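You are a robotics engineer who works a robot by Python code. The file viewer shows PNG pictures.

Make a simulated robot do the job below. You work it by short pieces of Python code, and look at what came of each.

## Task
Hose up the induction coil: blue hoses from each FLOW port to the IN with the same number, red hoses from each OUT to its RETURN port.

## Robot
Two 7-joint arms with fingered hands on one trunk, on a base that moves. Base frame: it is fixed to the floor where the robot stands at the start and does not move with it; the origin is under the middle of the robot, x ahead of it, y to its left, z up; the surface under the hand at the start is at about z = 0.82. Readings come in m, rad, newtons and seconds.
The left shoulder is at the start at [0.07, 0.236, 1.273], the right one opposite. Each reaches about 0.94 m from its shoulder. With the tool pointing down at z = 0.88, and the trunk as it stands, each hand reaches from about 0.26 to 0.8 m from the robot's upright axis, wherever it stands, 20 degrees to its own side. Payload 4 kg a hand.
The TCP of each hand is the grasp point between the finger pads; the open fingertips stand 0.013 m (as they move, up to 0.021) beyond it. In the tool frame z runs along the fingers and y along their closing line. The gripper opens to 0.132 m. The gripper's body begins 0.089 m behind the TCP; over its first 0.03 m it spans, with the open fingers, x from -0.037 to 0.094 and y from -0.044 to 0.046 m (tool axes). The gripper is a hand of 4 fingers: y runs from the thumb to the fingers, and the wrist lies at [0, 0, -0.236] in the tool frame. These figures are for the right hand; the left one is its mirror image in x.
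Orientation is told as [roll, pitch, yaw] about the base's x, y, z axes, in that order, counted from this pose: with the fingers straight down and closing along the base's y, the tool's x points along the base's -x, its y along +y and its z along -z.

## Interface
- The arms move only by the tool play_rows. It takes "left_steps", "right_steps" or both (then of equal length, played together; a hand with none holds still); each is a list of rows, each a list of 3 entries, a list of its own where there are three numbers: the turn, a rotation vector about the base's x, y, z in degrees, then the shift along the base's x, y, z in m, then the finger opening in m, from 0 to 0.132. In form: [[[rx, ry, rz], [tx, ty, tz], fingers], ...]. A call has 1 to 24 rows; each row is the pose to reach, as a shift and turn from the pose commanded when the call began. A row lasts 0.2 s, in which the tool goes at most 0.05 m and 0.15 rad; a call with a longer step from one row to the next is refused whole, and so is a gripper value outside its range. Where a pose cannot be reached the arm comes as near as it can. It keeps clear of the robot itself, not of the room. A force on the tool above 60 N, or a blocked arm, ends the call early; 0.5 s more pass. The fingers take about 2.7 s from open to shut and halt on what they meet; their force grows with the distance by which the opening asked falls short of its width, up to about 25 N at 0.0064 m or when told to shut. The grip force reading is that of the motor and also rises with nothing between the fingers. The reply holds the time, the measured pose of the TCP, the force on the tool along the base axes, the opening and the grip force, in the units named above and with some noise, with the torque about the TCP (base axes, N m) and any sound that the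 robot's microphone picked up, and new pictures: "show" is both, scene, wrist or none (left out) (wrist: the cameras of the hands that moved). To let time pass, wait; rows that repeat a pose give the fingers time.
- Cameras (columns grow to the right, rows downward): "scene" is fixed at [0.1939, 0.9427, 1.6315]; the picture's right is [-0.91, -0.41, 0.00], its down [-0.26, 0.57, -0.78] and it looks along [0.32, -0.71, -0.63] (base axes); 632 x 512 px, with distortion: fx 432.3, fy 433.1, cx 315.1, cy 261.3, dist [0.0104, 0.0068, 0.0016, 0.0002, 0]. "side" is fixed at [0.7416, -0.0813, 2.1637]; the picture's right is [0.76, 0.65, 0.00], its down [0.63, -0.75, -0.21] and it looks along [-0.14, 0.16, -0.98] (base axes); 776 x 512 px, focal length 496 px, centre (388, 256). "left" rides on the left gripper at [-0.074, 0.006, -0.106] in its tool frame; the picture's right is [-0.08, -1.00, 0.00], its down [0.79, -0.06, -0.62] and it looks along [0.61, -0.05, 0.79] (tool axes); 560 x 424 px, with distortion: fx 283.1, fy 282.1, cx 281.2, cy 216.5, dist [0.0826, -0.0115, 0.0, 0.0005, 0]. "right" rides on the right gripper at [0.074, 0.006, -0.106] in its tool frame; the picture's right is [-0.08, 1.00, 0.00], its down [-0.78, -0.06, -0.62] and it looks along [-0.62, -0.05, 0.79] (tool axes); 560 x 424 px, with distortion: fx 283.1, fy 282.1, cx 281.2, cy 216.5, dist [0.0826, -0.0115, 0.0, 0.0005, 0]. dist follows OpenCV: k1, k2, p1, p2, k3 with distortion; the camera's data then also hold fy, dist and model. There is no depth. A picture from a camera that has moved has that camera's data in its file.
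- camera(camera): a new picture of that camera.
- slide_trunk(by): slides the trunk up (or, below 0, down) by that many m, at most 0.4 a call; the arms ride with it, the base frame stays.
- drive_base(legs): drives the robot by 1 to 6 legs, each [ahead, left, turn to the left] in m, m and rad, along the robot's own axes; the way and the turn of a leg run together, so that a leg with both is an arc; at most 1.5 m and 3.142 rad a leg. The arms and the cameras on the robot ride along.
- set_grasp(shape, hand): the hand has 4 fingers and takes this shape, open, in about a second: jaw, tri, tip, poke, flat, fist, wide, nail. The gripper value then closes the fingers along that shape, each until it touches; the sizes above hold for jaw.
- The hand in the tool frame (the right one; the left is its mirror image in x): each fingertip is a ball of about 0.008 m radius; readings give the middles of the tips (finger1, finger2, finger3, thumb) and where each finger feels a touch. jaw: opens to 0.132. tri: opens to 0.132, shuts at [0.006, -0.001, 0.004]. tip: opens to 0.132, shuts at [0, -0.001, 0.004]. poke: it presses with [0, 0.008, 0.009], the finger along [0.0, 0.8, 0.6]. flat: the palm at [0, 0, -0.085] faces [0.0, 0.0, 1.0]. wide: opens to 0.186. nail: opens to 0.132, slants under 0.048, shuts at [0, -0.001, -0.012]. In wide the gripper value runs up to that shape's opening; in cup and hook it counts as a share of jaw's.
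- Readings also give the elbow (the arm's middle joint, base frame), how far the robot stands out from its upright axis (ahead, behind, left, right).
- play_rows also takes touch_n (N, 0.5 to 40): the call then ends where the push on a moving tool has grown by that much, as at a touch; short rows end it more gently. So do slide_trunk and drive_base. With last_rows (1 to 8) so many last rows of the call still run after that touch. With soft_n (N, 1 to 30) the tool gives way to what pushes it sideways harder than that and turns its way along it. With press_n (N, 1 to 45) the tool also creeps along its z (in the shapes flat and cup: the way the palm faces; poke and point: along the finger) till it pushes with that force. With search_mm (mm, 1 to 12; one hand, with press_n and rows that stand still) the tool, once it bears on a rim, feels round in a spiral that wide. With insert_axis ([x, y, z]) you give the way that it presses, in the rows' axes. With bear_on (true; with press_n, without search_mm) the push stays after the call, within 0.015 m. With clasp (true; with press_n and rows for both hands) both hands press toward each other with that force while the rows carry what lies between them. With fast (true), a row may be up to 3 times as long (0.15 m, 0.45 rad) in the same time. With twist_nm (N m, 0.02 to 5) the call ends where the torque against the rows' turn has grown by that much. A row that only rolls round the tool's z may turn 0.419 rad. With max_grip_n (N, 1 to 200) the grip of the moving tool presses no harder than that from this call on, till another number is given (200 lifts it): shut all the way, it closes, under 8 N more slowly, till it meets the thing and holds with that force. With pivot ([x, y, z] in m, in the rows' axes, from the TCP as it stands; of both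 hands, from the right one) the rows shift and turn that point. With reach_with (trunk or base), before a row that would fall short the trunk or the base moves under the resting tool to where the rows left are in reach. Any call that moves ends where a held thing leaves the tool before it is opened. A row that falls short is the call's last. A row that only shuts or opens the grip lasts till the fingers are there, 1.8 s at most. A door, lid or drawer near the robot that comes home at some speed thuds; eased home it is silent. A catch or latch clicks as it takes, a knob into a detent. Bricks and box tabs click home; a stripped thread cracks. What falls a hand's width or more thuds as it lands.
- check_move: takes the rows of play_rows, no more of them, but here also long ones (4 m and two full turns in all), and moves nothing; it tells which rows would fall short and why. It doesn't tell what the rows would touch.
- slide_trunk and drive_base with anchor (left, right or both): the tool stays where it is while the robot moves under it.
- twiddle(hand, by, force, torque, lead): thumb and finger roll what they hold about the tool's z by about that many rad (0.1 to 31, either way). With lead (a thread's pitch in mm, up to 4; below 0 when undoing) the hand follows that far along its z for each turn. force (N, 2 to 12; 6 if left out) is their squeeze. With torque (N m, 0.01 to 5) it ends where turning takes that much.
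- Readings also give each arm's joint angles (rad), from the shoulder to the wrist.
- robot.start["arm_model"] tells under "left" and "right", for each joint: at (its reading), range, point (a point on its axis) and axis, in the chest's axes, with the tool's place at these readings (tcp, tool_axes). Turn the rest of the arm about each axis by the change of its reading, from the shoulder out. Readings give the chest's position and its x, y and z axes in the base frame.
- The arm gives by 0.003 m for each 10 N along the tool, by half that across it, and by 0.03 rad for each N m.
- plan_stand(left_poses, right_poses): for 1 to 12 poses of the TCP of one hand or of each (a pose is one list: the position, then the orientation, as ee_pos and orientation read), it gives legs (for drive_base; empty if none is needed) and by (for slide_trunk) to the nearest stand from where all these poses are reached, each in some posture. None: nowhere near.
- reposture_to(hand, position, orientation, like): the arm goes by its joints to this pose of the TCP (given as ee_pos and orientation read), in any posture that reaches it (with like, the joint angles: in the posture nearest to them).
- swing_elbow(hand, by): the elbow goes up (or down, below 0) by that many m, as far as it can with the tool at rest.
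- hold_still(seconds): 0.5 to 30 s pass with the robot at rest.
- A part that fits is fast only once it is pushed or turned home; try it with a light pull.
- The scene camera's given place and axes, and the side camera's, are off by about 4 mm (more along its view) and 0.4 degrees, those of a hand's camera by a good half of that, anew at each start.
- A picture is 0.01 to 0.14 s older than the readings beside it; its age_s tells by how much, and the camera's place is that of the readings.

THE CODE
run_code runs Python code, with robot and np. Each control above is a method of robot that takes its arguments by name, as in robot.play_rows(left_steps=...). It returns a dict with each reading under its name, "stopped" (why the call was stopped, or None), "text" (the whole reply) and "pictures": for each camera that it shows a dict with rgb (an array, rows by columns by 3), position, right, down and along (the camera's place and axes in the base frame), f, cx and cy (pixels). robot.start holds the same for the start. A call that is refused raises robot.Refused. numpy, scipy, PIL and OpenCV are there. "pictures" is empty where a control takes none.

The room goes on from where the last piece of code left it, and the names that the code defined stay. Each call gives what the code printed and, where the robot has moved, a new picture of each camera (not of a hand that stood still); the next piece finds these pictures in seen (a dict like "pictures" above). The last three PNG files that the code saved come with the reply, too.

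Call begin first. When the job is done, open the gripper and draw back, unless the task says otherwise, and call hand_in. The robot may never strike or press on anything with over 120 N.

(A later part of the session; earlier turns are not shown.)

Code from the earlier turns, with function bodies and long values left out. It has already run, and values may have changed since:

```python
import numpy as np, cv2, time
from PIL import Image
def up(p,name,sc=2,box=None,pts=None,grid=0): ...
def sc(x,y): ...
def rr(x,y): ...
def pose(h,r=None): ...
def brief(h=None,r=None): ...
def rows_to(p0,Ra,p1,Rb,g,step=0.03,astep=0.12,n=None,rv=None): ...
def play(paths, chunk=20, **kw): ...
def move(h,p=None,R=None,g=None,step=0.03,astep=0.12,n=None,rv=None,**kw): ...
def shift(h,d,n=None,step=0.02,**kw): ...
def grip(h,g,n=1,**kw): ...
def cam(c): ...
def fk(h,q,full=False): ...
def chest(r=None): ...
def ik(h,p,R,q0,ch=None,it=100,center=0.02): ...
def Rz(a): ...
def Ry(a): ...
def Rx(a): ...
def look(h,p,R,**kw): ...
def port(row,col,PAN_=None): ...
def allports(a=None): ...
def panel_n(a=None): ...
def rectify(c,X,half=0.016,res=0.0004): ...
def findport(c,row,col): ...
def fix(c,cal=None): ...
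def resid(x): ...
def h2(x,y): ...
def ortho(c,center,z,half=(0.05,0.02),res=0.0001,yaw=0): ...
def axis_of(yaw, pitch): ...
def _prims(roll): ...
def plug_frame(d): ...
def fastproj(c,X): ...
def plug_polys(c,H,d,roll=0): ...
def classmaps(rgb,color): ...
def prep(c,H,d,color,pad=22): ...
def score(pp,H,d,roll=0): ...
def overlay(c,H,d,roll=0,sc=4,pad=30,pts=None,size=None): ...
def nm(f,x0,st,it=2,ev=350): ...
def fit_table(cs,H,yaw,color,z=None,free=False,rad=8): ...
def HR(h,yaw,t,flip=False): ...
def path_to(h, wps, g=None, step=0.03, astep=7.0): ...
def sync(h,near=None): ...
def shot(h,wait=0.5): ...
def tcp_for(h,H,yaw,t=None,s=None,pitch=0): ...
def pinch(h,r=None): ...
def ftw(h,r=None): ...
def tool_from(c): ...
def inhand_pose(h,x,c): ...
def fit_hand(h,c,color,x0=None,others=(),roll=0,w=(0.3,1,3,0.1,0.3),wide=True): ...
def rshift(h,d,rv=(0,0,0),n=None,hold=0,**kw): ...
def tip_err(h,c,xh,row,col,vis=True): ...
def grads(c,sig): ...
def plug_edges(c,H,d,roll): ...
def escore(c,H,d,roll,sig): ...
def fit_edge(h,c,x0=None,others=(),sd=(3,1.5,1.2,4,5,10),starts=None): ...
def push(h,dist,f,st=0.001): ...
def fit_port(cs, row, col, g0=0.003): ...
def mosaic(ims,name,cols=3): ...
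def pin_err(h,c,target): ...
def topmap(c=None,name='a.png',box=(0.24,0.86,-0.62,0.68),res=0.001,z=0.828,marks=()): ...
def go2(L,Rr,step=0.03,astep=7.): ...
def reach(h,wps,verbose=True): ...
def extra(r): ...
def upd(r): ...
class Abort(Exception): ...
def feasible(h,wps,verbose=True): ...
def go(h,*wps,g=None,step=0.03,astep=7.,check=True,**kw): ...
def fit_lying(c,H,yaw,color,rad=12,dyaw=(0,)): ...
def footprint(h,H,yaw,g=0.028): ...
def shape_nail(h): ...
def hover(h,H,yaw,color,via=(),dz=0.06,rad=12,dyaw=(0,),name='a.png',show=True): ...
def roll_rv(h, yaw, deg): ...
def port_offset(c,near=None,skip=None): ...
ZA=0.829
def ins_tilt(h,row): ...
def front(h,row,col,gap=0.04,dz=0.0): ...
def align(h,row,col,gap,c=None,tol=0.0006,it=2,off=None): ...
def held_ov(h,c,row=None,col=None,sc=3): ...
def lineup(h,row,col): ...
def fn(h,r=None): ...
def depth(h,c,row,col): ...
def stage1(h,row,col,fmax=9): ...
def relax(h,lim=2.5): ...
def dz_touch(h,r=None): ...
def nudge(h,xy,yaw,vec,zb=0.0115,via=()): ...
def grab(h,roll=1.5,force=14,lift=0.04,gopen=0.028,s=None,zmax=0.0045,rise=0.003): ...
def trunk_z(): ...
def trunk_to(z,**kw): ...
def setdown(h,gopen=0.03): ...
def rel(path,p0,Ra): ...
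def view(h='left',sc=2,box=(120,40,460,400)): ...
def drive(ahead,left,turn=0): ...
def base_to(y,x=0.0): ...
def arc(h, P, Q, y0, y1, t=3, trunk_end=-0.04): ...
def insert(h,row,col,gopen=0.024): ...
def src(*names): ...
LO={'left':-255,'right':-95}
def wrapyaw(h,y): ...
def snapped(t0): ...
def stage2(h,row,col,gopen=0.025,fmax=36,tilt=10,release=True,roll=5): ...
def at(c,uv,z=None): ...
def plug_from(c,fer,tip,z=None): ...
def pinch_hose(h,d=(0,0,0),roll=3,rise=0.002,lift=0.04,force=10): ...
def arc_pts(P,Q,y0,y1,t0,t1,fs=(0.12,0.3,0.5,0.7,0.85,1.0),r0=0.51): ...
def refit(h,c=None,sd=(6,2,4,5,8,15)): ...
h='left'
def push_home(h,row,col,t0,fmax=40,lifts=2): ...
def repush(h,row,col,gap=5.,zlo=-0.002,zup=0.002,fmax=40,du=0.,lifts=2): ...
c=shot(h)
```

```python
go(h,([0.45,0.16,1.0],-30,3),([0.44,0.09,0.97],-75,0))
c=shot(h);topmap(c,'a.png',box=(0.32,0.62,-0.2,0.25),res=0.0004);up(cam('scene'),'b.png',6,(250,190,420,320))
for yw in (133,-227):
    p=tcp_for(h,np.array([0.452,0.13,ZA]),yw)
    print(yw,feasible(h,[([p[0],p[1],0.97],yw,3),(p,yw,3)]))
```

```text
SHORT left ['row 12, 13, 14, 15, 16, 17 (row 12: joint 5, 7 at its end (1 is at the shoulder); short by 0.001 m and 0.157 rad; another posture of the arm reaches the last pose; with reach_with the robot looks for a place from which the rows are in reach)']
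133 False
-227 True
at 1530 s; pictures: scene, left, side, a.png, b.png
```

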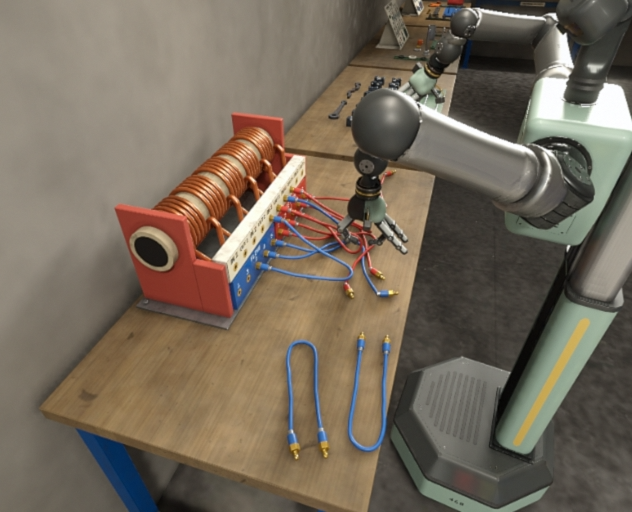

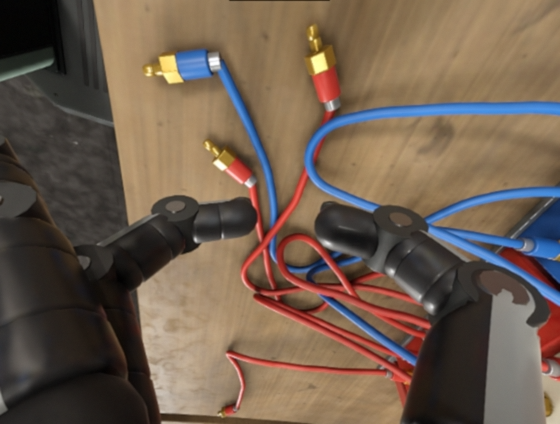

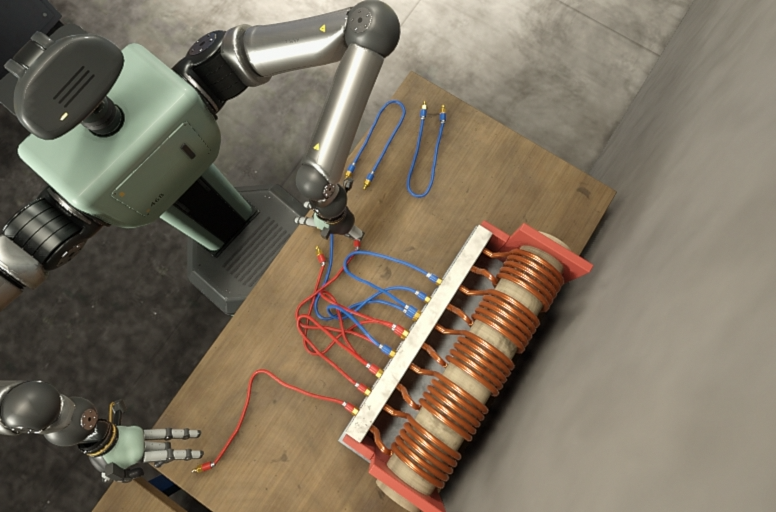

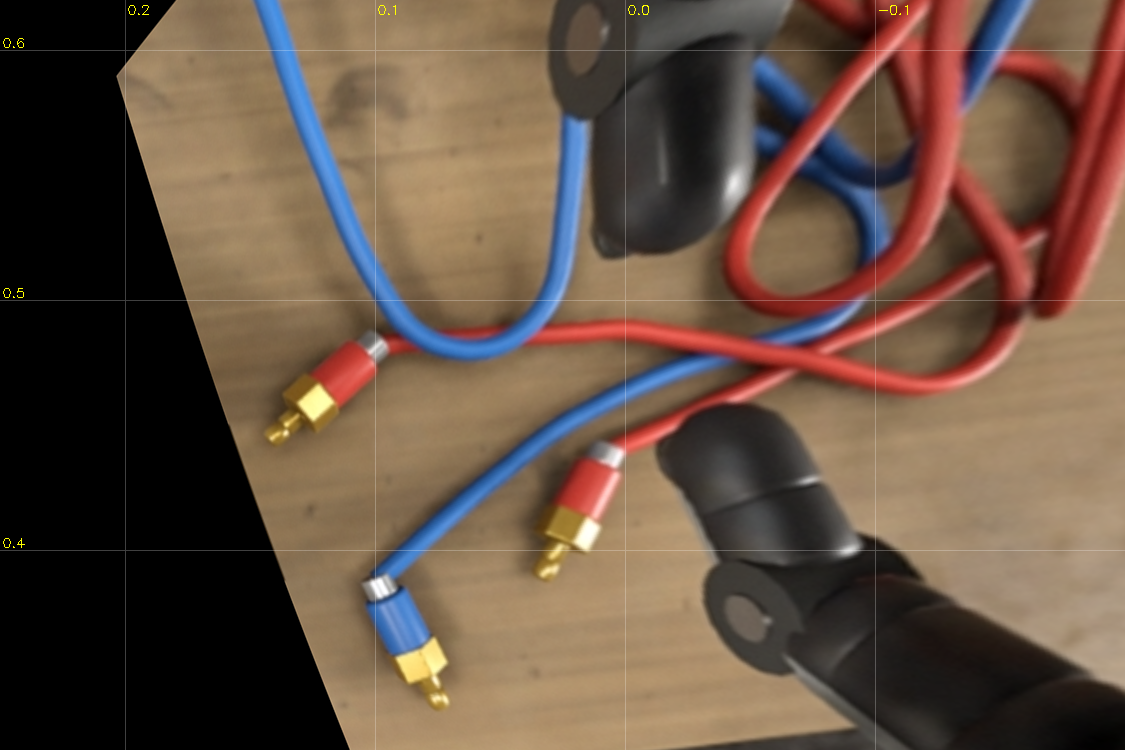

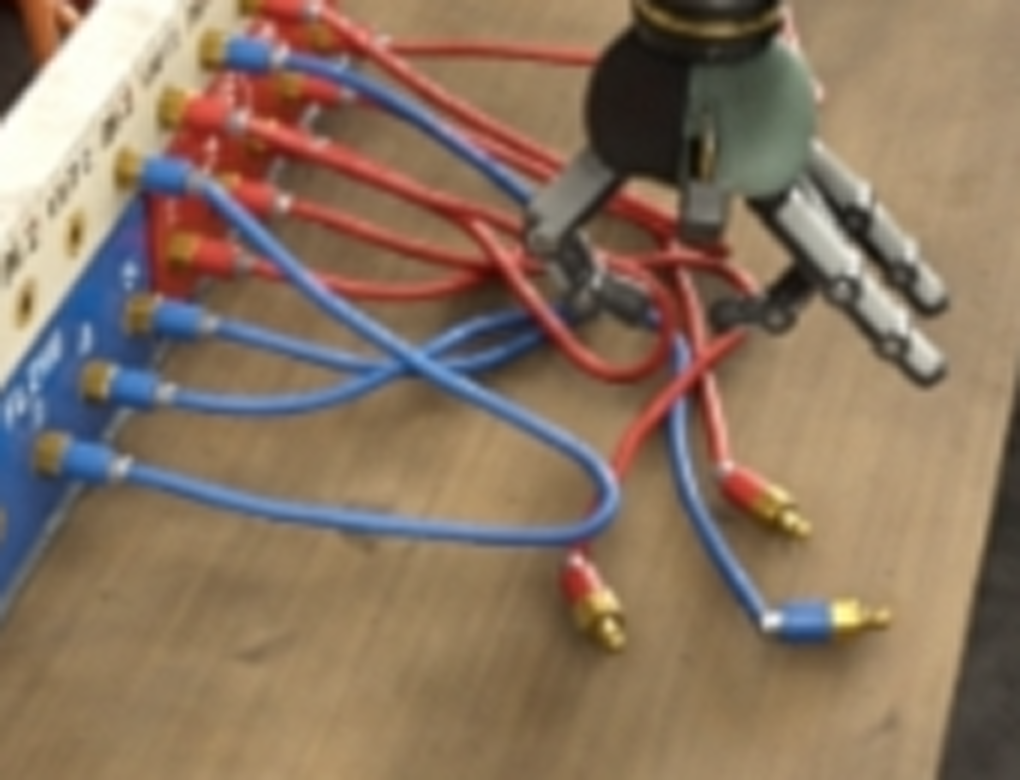

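```python
f=hover(h,(0.4535,0.130),-227,'red');brief(h)
```

```text
hover [0.4514 0.132  0.8295] yaw -228.0 pitch 1.9 roll -8.3 v 721 e 63
left p [0.4739, 0.1107, 0.8788] o [  0.2   3.  -47. ] F [0.1, 0.3, 0.1] T [-0.01, 0.0, -0.03] w 0.0264 gf 0.1 q [ 1.96  0.56 -2.27  2.02 -1.04  0.12 -2.59]
at 1536 s; pictures: scene, left, side, a.png
```

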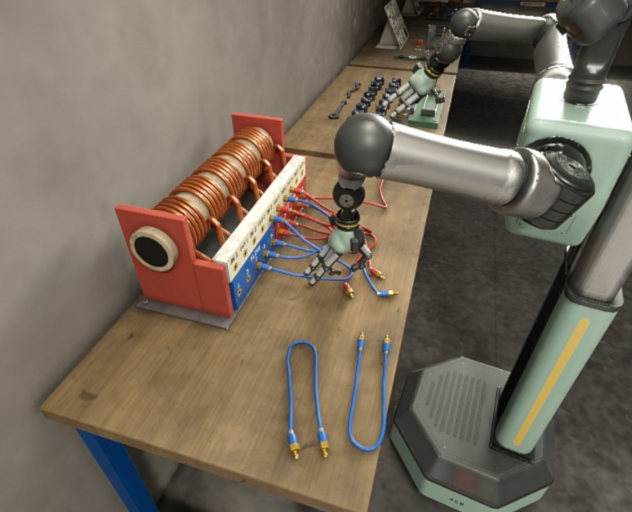

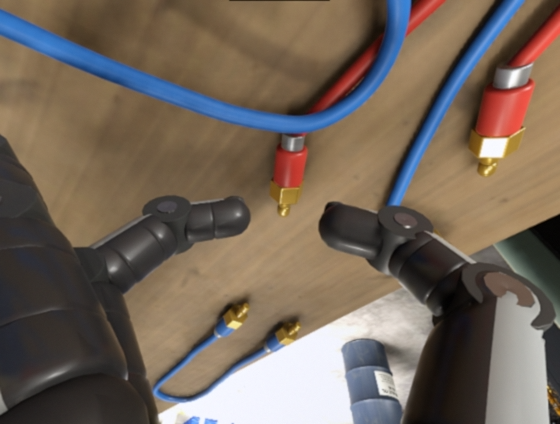

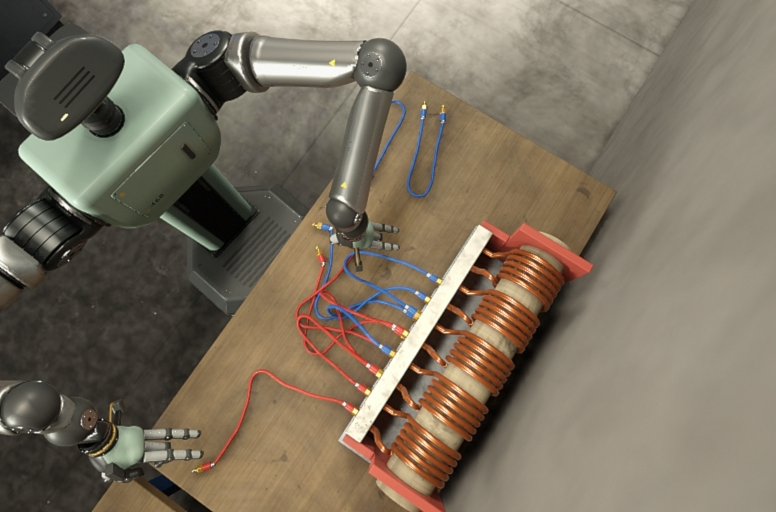

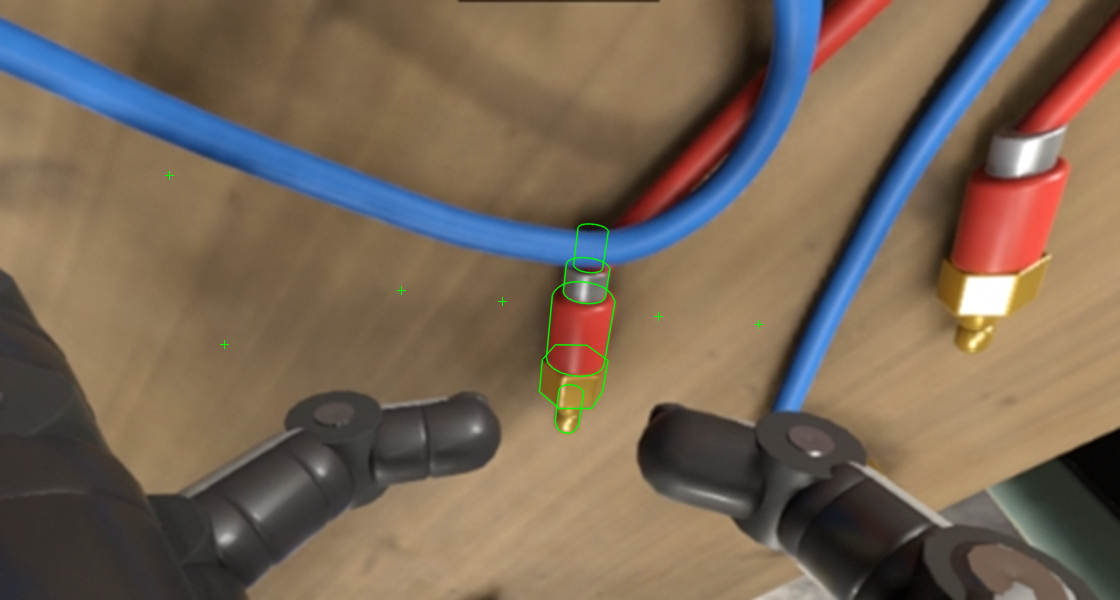

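```python
grab(h,lift=0.025);brief(h)
go(h,([0.41,0.10,0.86],-225,3),([0.39,0.06,0.92],-215,3),step=0.012);refit(h);brief(h)
topmap(None,'a.png',box=(0.28,0.78,-0.35,0.3),res=0.0006);
```

```text
down: ball height -0.8 mm [0.0, 1.7, 4.2] [None, None, None, [-0.0017, -0.0225, -0.0032]]
 open: xh [30.6 -0.2 -4.3 -0.1 -0.4 -7.4] e 98 True
 shut 0.0146 [-0.6, 0.5, 1.5] ([-0.0001, 0.0078, -0.0079], [0.0002, -0.0105, -0.0093])
 xh [29.7  1.1 -7.2 -0.6  1.1 -2.2] e 119 dz -7.2 w 0.01
left p [0.4695, 0.1102, 0.8475] o [  1.4   3.6 -48.1] F [0.1, -0.1, 0.1] T [-0.02, -0.02, 0.0] w 0.01 gf 13.7 q [ 1.82  0.56 -2.21  1.99 -1.09  0.01 -2.62]
 xh [29.3  1.1 -6.9 -0.6  1.  -0.2] e 126 dz -6.9 w 0.0099
left p [0.3912, 0.0612, 0.9189] o [  0.2   2.6 -35. ] F [0.6, -0.3, -0.4] T [0.0, 0.0, 0.02] w 0.0099 gf 14.3 q [ 1.93  0.55 -2.05  2.3  -1.18  0.08 -2.07]
at 1552 s; pictures: scene, left, side, b.png, a.png
```

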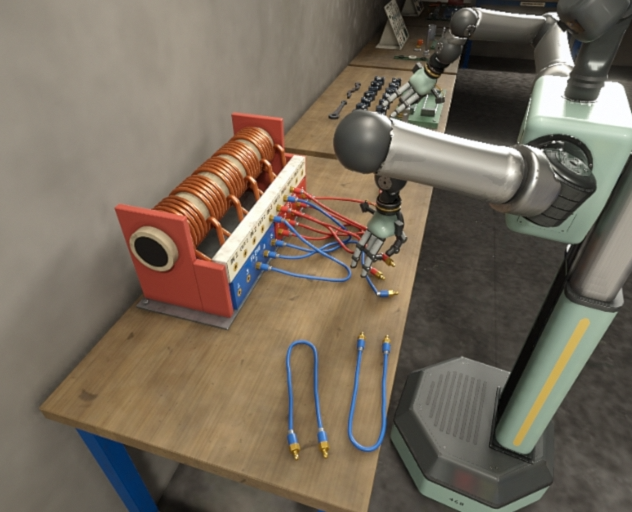

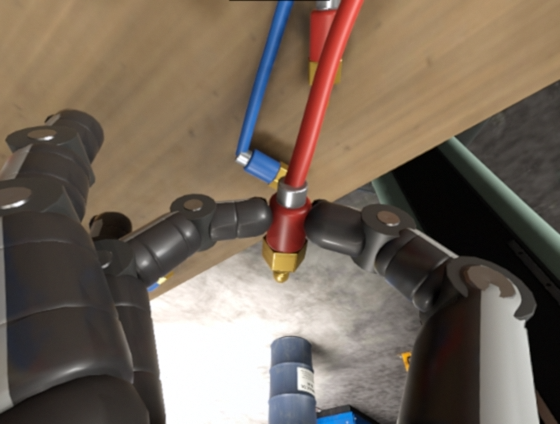

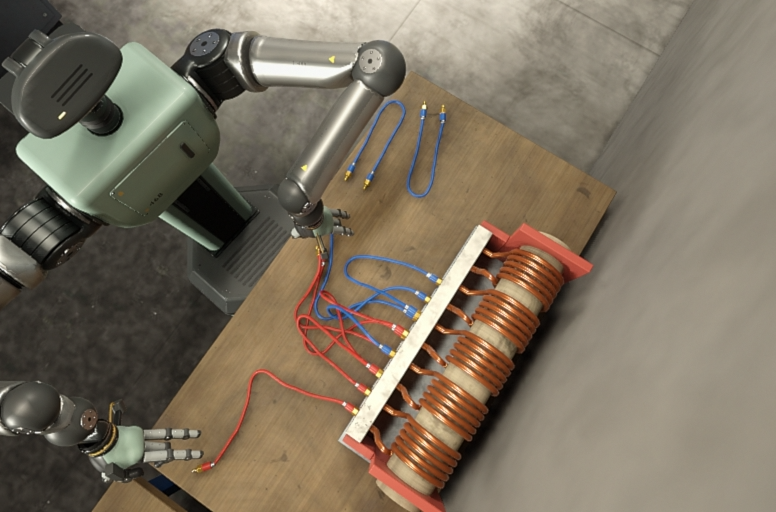

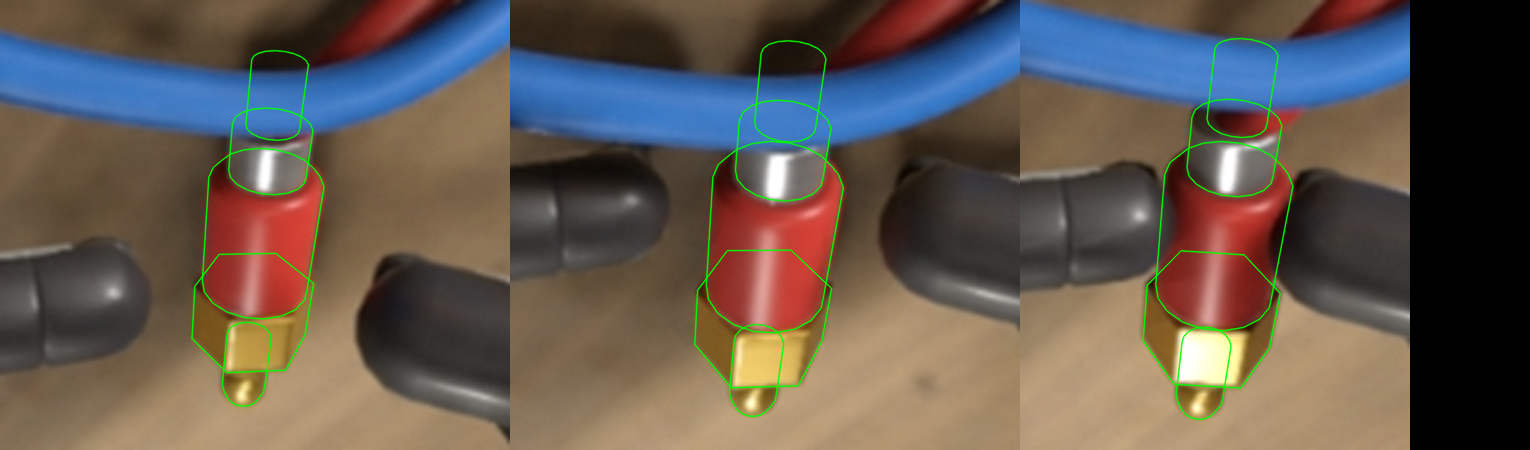

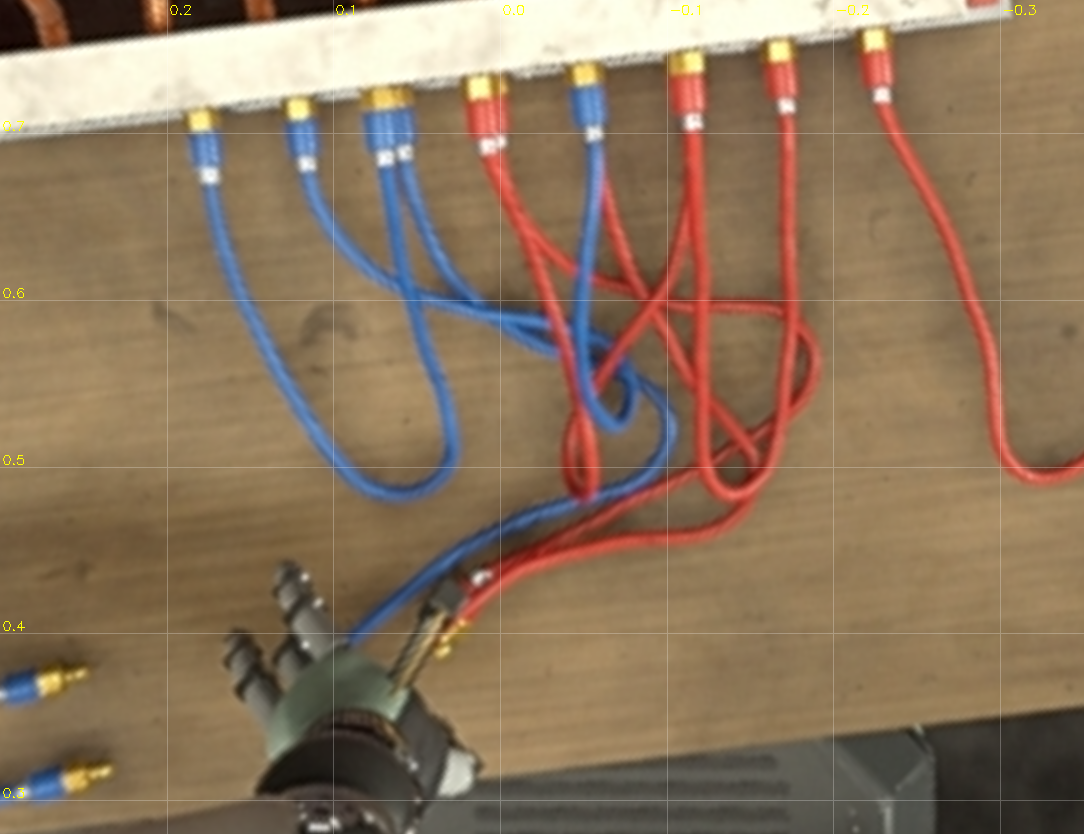

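```python
go(h,([0.45,0.0,1.02],-205,3),([0.50,-0.02,1.08],-170,0),([0.52,-0.02,1.09],-90,3),([0.53,0.0,1.09],0,10),step=0.02,astep=6);refit(h);brief(h)
go(h,([0.57,0.08,1.03],7,5),step=0.012);c=shot(h);Image.fromarray(refit(h,c)).save('b.png');brief(h)
up(cam('scene'),'a.png',5,(230,130,430,320));
```

```text
xh [29.2  0.9 -6.7 -0.5  0.9 -1.3] e 144 dz -6.7 w 0.0099
left p [0.5303, -0.0017, 1.091] o [  -0.1    9.9 -179.8] F [0.4, 0.2, 0.2] T [0.03, 0.01, -0.02] w 0.0099 gf 14.2 q [ 2.27  0.38 -1.98  1.92 -1.22  0.39  1.52]
 xh [29.2  1.  -6.5 -0.4  0.7  2.8] e 110 dz -6.4 w 0.0099
left p [0.57, 0.0817, 1.0289] o [  -0.2    5.1 -173. ] F [0.0, 0.2, -0.7] T [-0.01, -0.03, 0.01] w 0.0099 gf 13.9 q [ 2.16  0.49 -2.12  1.8  -1.19  0.35  1.38]
at 1565 s; pictures: scene, left, side, b.png, a.png
```

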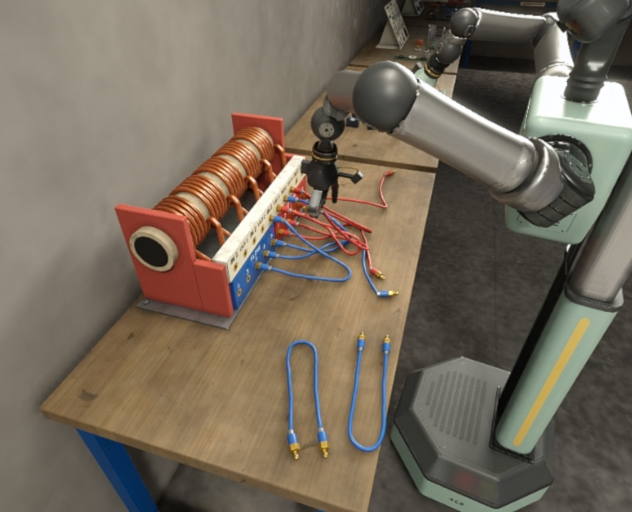

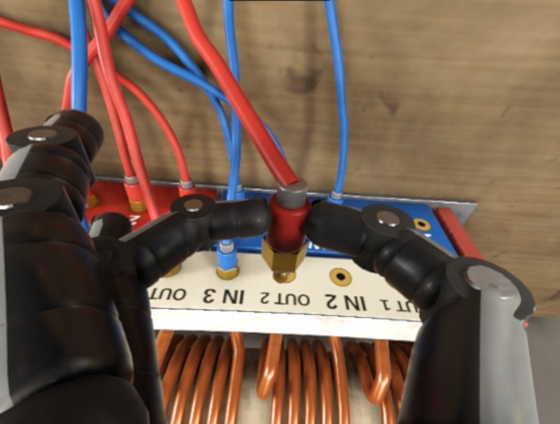

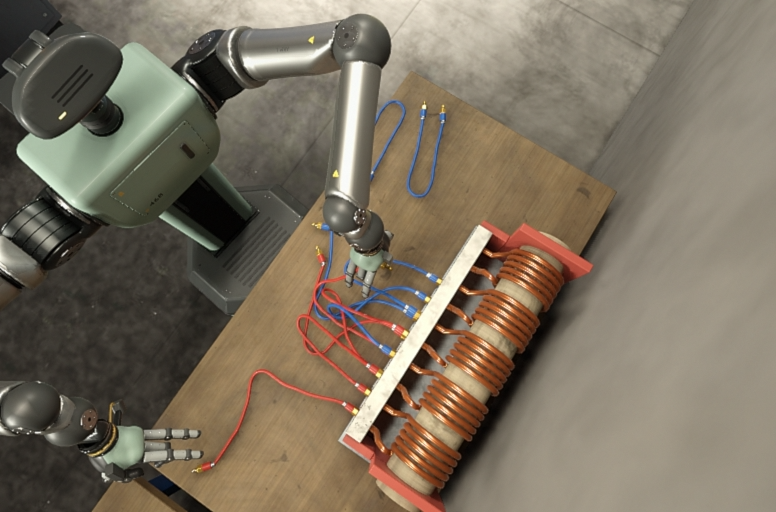

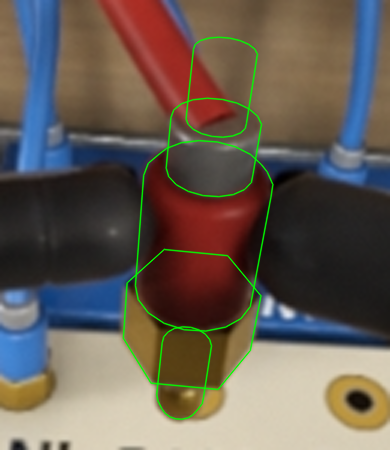

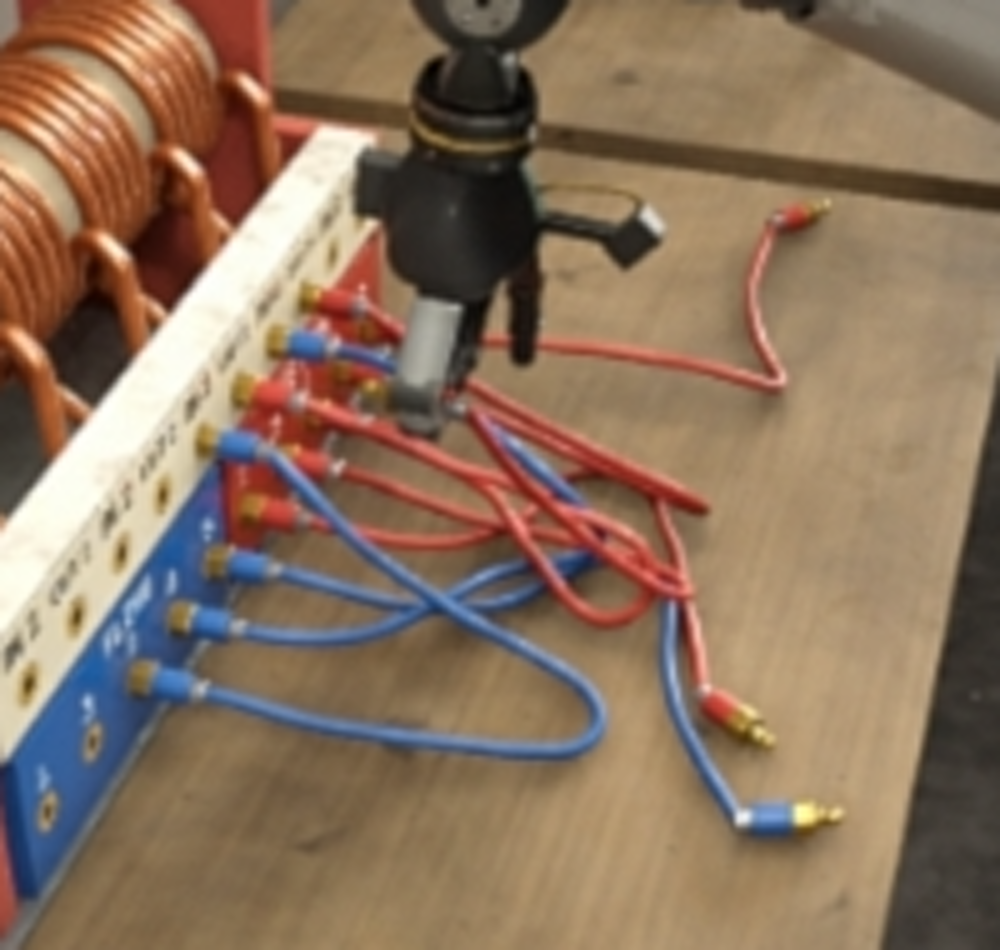

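```python
s=open('lib18.py').read()
s=s.replace("+[0,0,-0.001]-(p+R@PIN))","+[0,0,0.0]-(p+R@PIN))")
open('lib18.py','w').write(s);exec(s)
go(h,front(h,1,3,0.03,0.025),step=0.012);c=shot(h);refit(h,c);up(c,'a.png',2);brief(h)
insert(h,1,3);brief(h)
```

```text
xh [29.2  1.1 -6.6 -0.5  0.6  2.3] e 103 dz -6.4 w 0.0099
left p [0.6454, 0.1003, 0.9753] o [   0.2    1.7 -172.9] F [-1.0, -0.5, 0.0] T [-0.01, 0.03, -0.02] w 0.0099 gf 14.3 q [ 2.    0.37 -2.23  1.4  -1.13  0.45  1.14]
 xh [29.2  1.1 -6.6 -0.4  0.3  2.8] e 96 dz -6.5 w 0.0099
 aligned 0.016 [ 1.3 -1.  -1.7] ang 0.5 off [ 0.1 -0.5  3.1] 3
 xh [29.1  1.1 -6.6 -0.5  0.2  2.7] e 106 dz -6.5 w 0.0099
 aligned 0.004 [-0.9  0.4  0.6] ang 0.3 off [-0.   0.1 -0.7] 3
 stage1 [(3.8, 0.5), (6.9, 1.5), (7.5, 4.6), (8.7, 6.9), (10.8, 3.9)] [10.8  0.4  1.2] [-4.3, -1.4, -1.8]
 released: gap,yaw,pitch [ 8.8 -0.2  1.9]
  > heard: snap
 push ['s57.7 u0.5 z3.7 F0/0.0/-0.3', 's54.0 u0.6 z2.5 F6/-0.0/-0.1', 's53.7 u-0.9 z0.7 F16/-1.4/-0.1', 's53.2 u-0.5 z1.1 F21/-2.0/1.5', 's53.6 u1.1 z2.4 F23/-0.8/0.4', 's53.5 u-0.2 z4.2 F20/-0.2/-0.3', 's48.3 u-0.1 z4.8 F18/-0.3/0.2']
 after: snap True gap,yaw,pitch [ 0.6 -1.5  1.3]
left p [0.6573, 0.1032, 1.0235] o [   5.2   10.1 -172.3] F [1.0, 0.6, 0.5] T [0.0, 0.02, -0.02] w 0.0223 gf 0.0 q [ 2.06  0.51 -2.12  1.55 -1.12  0.31  1.17]
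at 1600 s; pictures: scene, left, side, a.png, b.png
```

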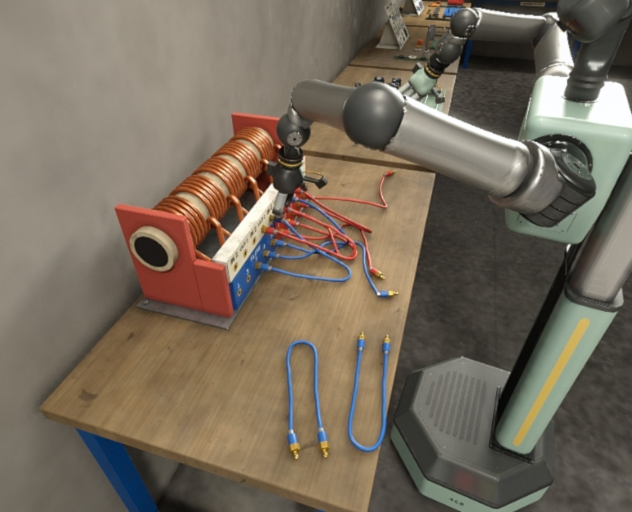

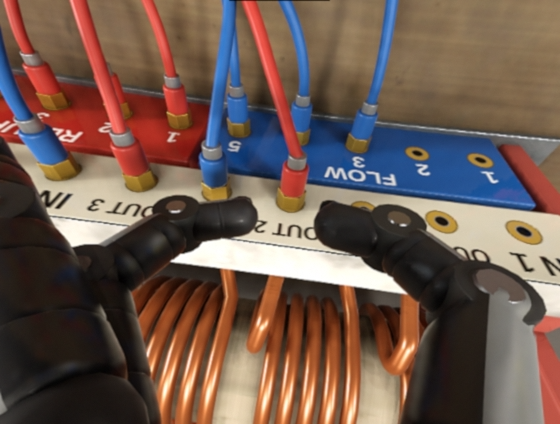

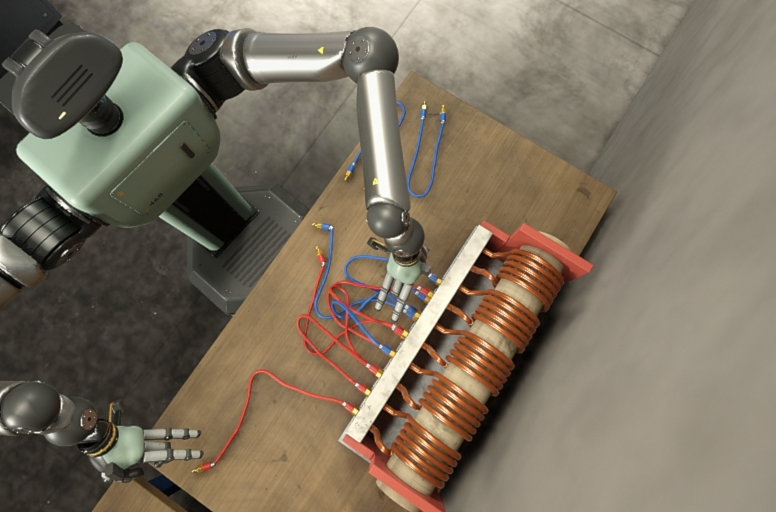

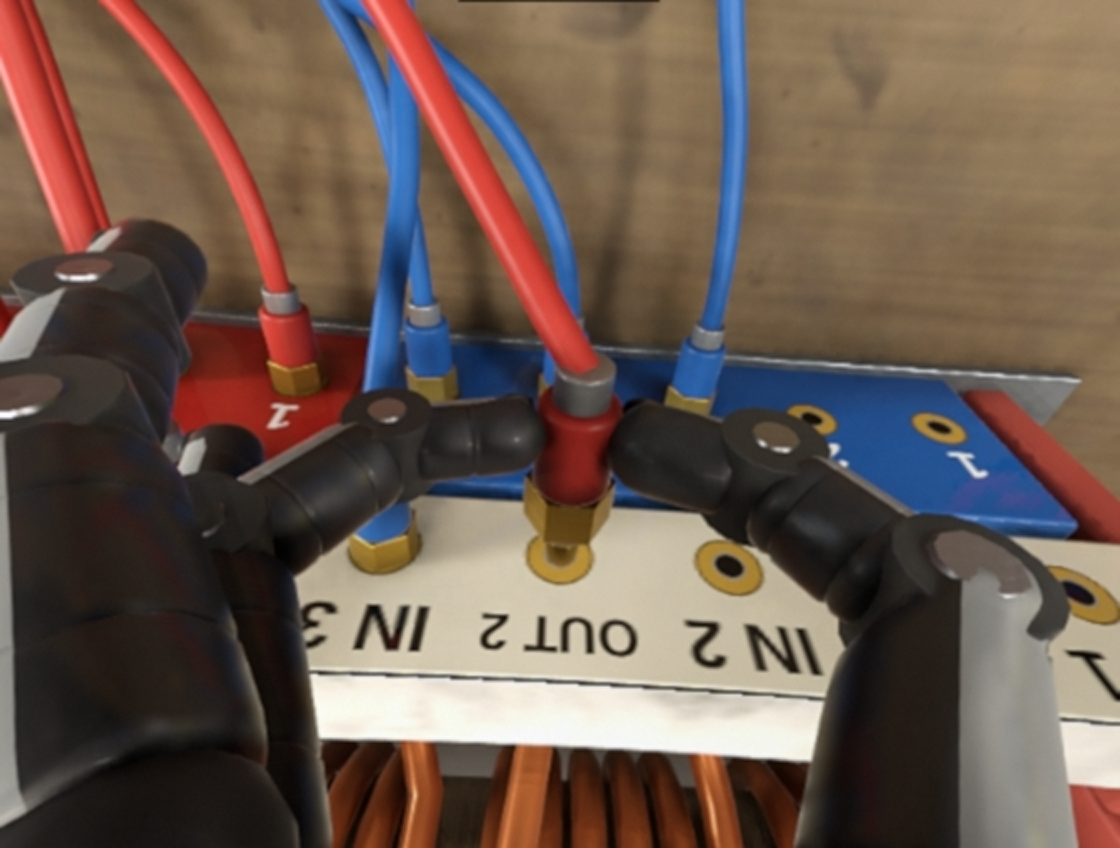

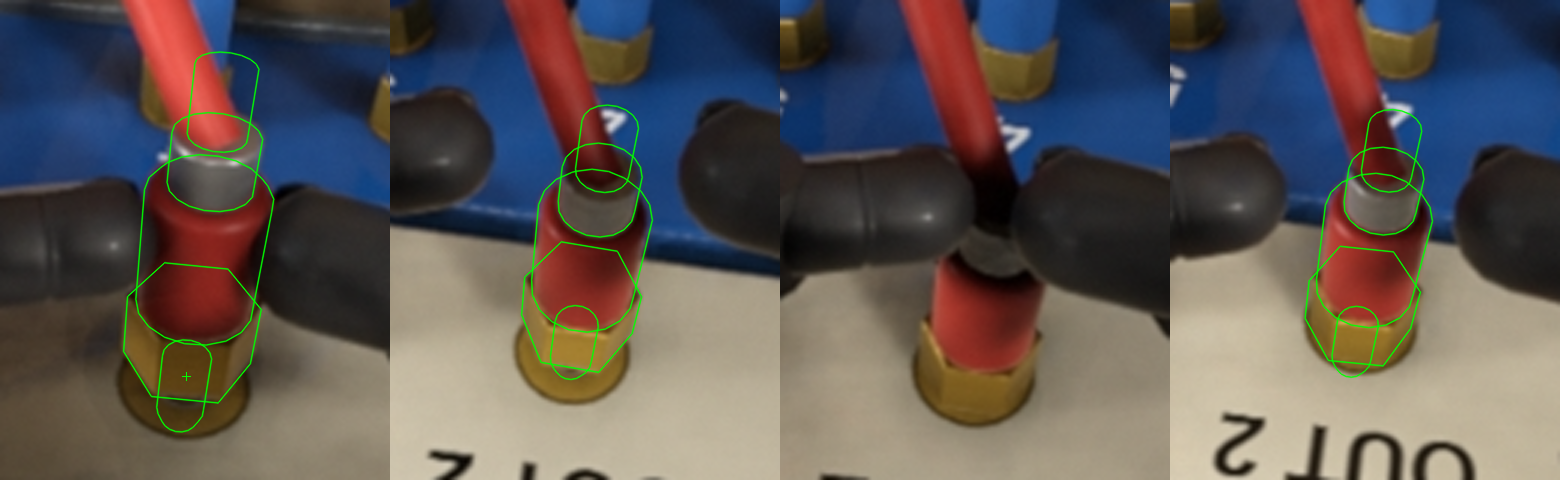

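```python
go(h,([0.62,0.13,1.05],7,10),([0.50,0.30,1.05],30,10))
base_to(0.0,0.0)
LO['left']=-215
p=tcp_for(h,np.array([0.393,0.583,ZA]),122);print(feasible(h,[([p[0],p[1],0.97],122,3),(p,122,3)]))
f=hover(h,(0.393,0.583),122,'blue');brief(h)
```

```text
base [0.0009, -0.0061, -0.003]
SHORT left ['row 5, 6, 7, 8 (row 5: joint 3, 5 at its end (1 is at the shoulder); short by 0.03 m and 0.227 rad; another posture of the arm reaches the last pose; with reach_with the robot looks for a place from which the rows are in reach)']
False
SHORT left ['row 4, 5, 6, 7, 8 (row 4: joint 3, 5 at its end (1 is at the shoulder); short by 0.015 m and 0.122 rad; another posture of the arm reaches the last pose; with reach_with the robot looks for a place from which the rows are in reach)']
Traceback (most recent call last):
  File "code134", line 5, in <module>
    f=hover(h,(0.393,0.583),122,'blue');brief(h)
Abort: path
at 1604 s; pictures: scene, right, left, side
```

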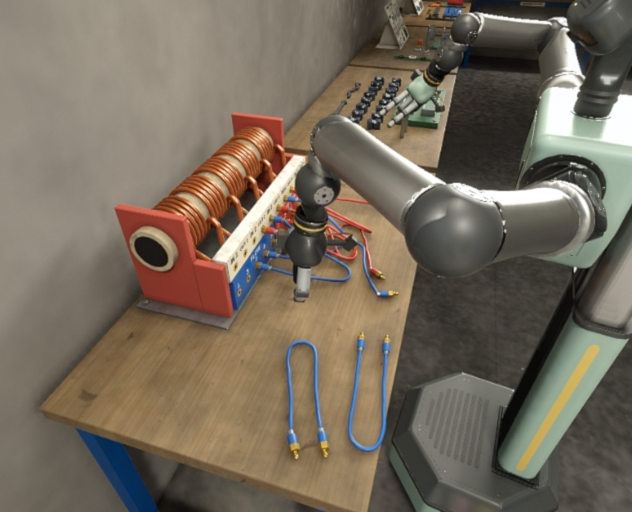

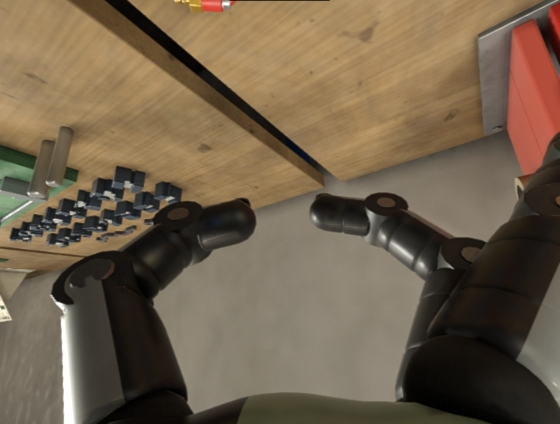

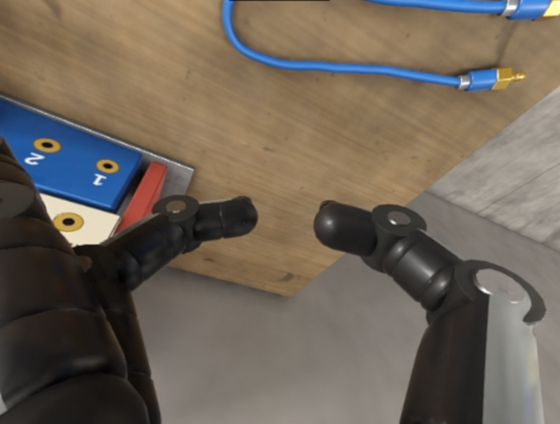

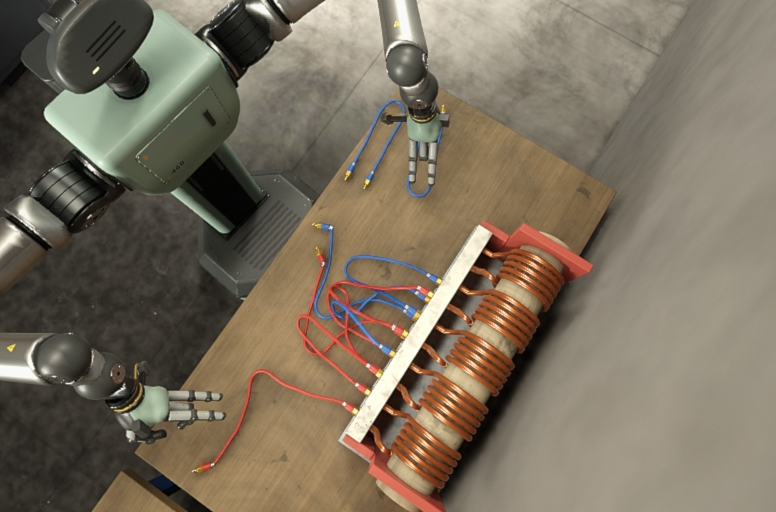

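```python
trunk_to(0.06);base_to(0.10,-0.02)
p=tcp_for(h,np.array([0.393,0.583,ZA]),122)
w=[([0.48,0.46,0.96],70,5),([p[0],p[1],0.92],122,3)]
print(feasible(h,w+[(p,122,3)]))
go(h,*w)
f=hover(h,(0.393,0.583),122,'blue');brief(h)
```

```text
base [-0.0181, 0.1011, -0.002]
True
hover [0.3948 0.5804 0.8298] yaw 128.6 pitch 1.8 roll 10.4 v 1524 e 85
left p [0.4091, 0.559, 0.8774] o [  0.    2.9 -57.7] F [0.3, 0.6, 0.5] T [0.02, 0.02, -0.05] w 0.0258 gf 0.1 q [ 1.65  1.23 -2.14  1.78 -1.13 -0.1   2.66]
at 1613 s; pictures: scene, right, left, side, a.png
```

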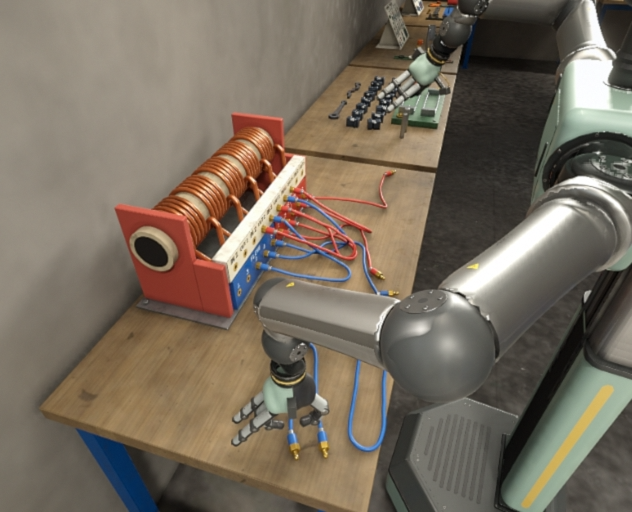

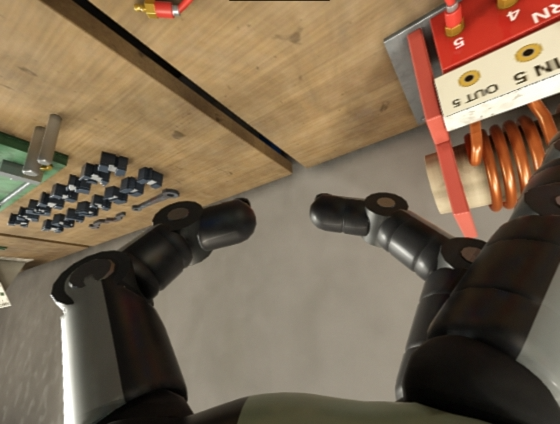

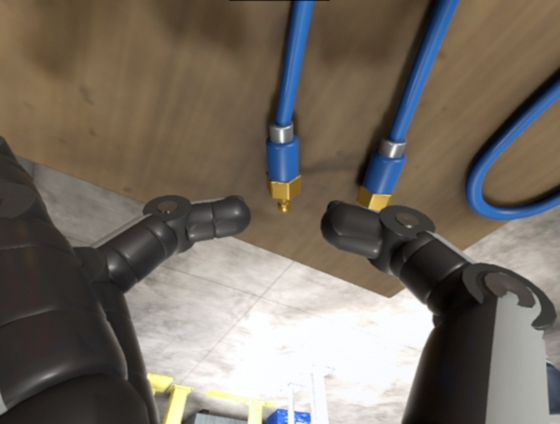

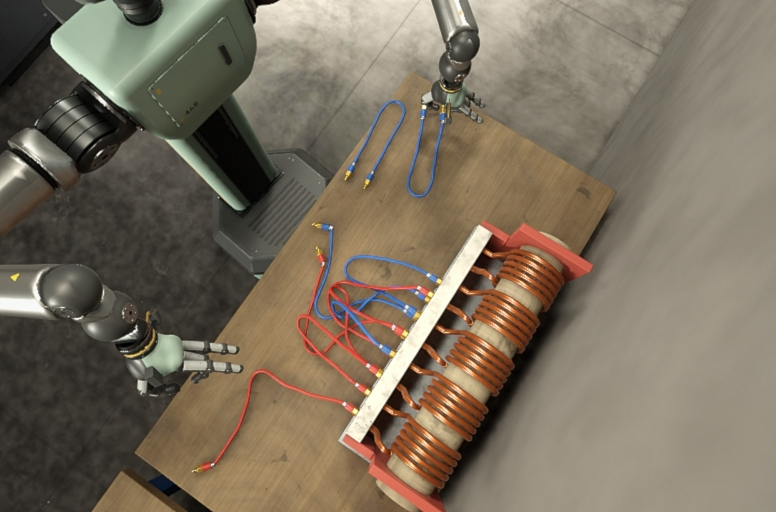

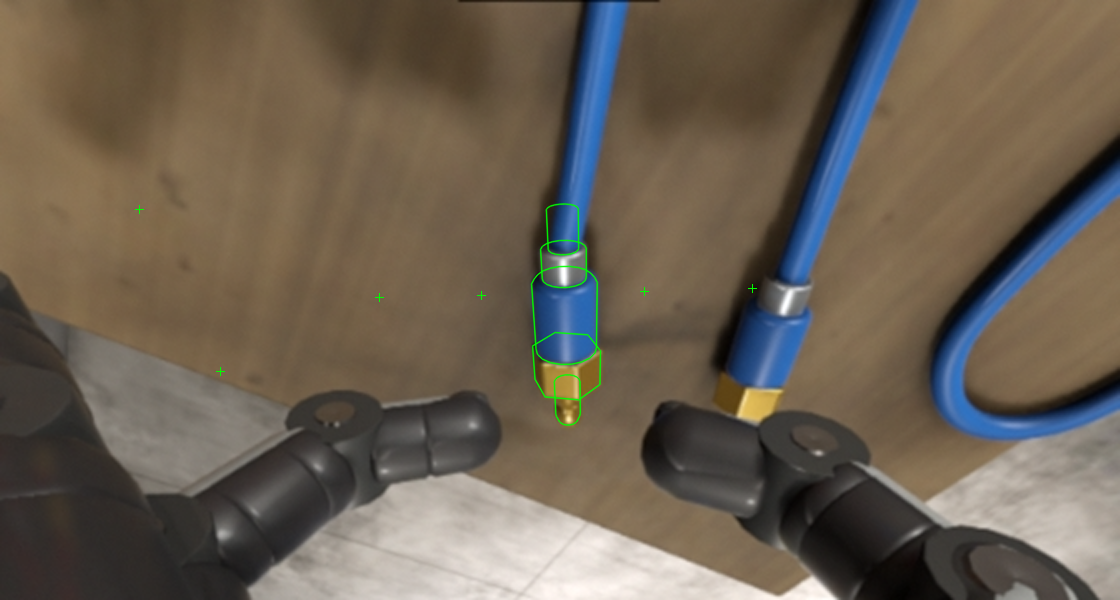

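```python
am=robot.start['arm_model']['left'];print([j['range'] for j in (am['joints'] if isinstance(am,dict) and 'joints' in am else am)])
p=tcp_for(h,f['H'],f['yaw']);ok=feasible(h,[(p+[0,0,0.02],f['yaw'],3),(p,f['yaw'],3)]);print(ok)
if ok: grab(h);brief(h)
```

```text
Traceback (most recent call last):
  File "code136", line 1, in <module>
    am=robot.start['arm_model']['left'];print([j['range'] for j in (am['joints'] if isinstance(am,dict) and 'joints' in am else am)])
                                               ~^^^^^^^^^
TypeError: string indices must be integers, not 'str'
at 1613 s; pictures: none, as the robot has not moved
```

```python
print(am.get('range'))
p=tcp_for(h,f['H'],f['yaw']);ok=feasible(h,[(p+[0,0,0.02],f['yaw'],3),(p,f['yaw'],3)]);print(ok)
if ok: grab(h);brief(h)
```

```text
[[-1.15192, 2.96706], [-0.40143, 2.56563], [-2.56563, 2.56563], [0.03491, 2.51327], [-1.46608, 1.46608], [-2.00713, 2.00713], [-3.00197, 3.00197]]
True
down: ball height 0.3 mm [0.0, -0.2, 5.5] [None, [-0.0056, 0.0175, -0.0029], None, [-0.0022, -0.0217, -0.0049]]
 open: xh [30.2  0.1 -4.   0.1 -1.2 11.1] e 112 True
 shut 0.0146 [-0.3, 0.2, 1.2] ([0.0, 0.0083, -0.008], [0.0003, -0.0114, -0.0079])
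 xh [29.2  1.1 -5.7  0.2  0.1 -0.1] e 131 dz -5.6 w 0.0111
left p [0.4127, 0.5574, 0.8629] o [  1.5   3.  -51.2] F [0.3, -0.1, -0.3] T [-0.01, 0.0, -0.04] w 0.0111 gf 14.3 q [ 1.54  1.23 -2.03  1.77 -1.12 -0.15  2.77]
at 1626 s; pictures: scene, left, side, b.png
```

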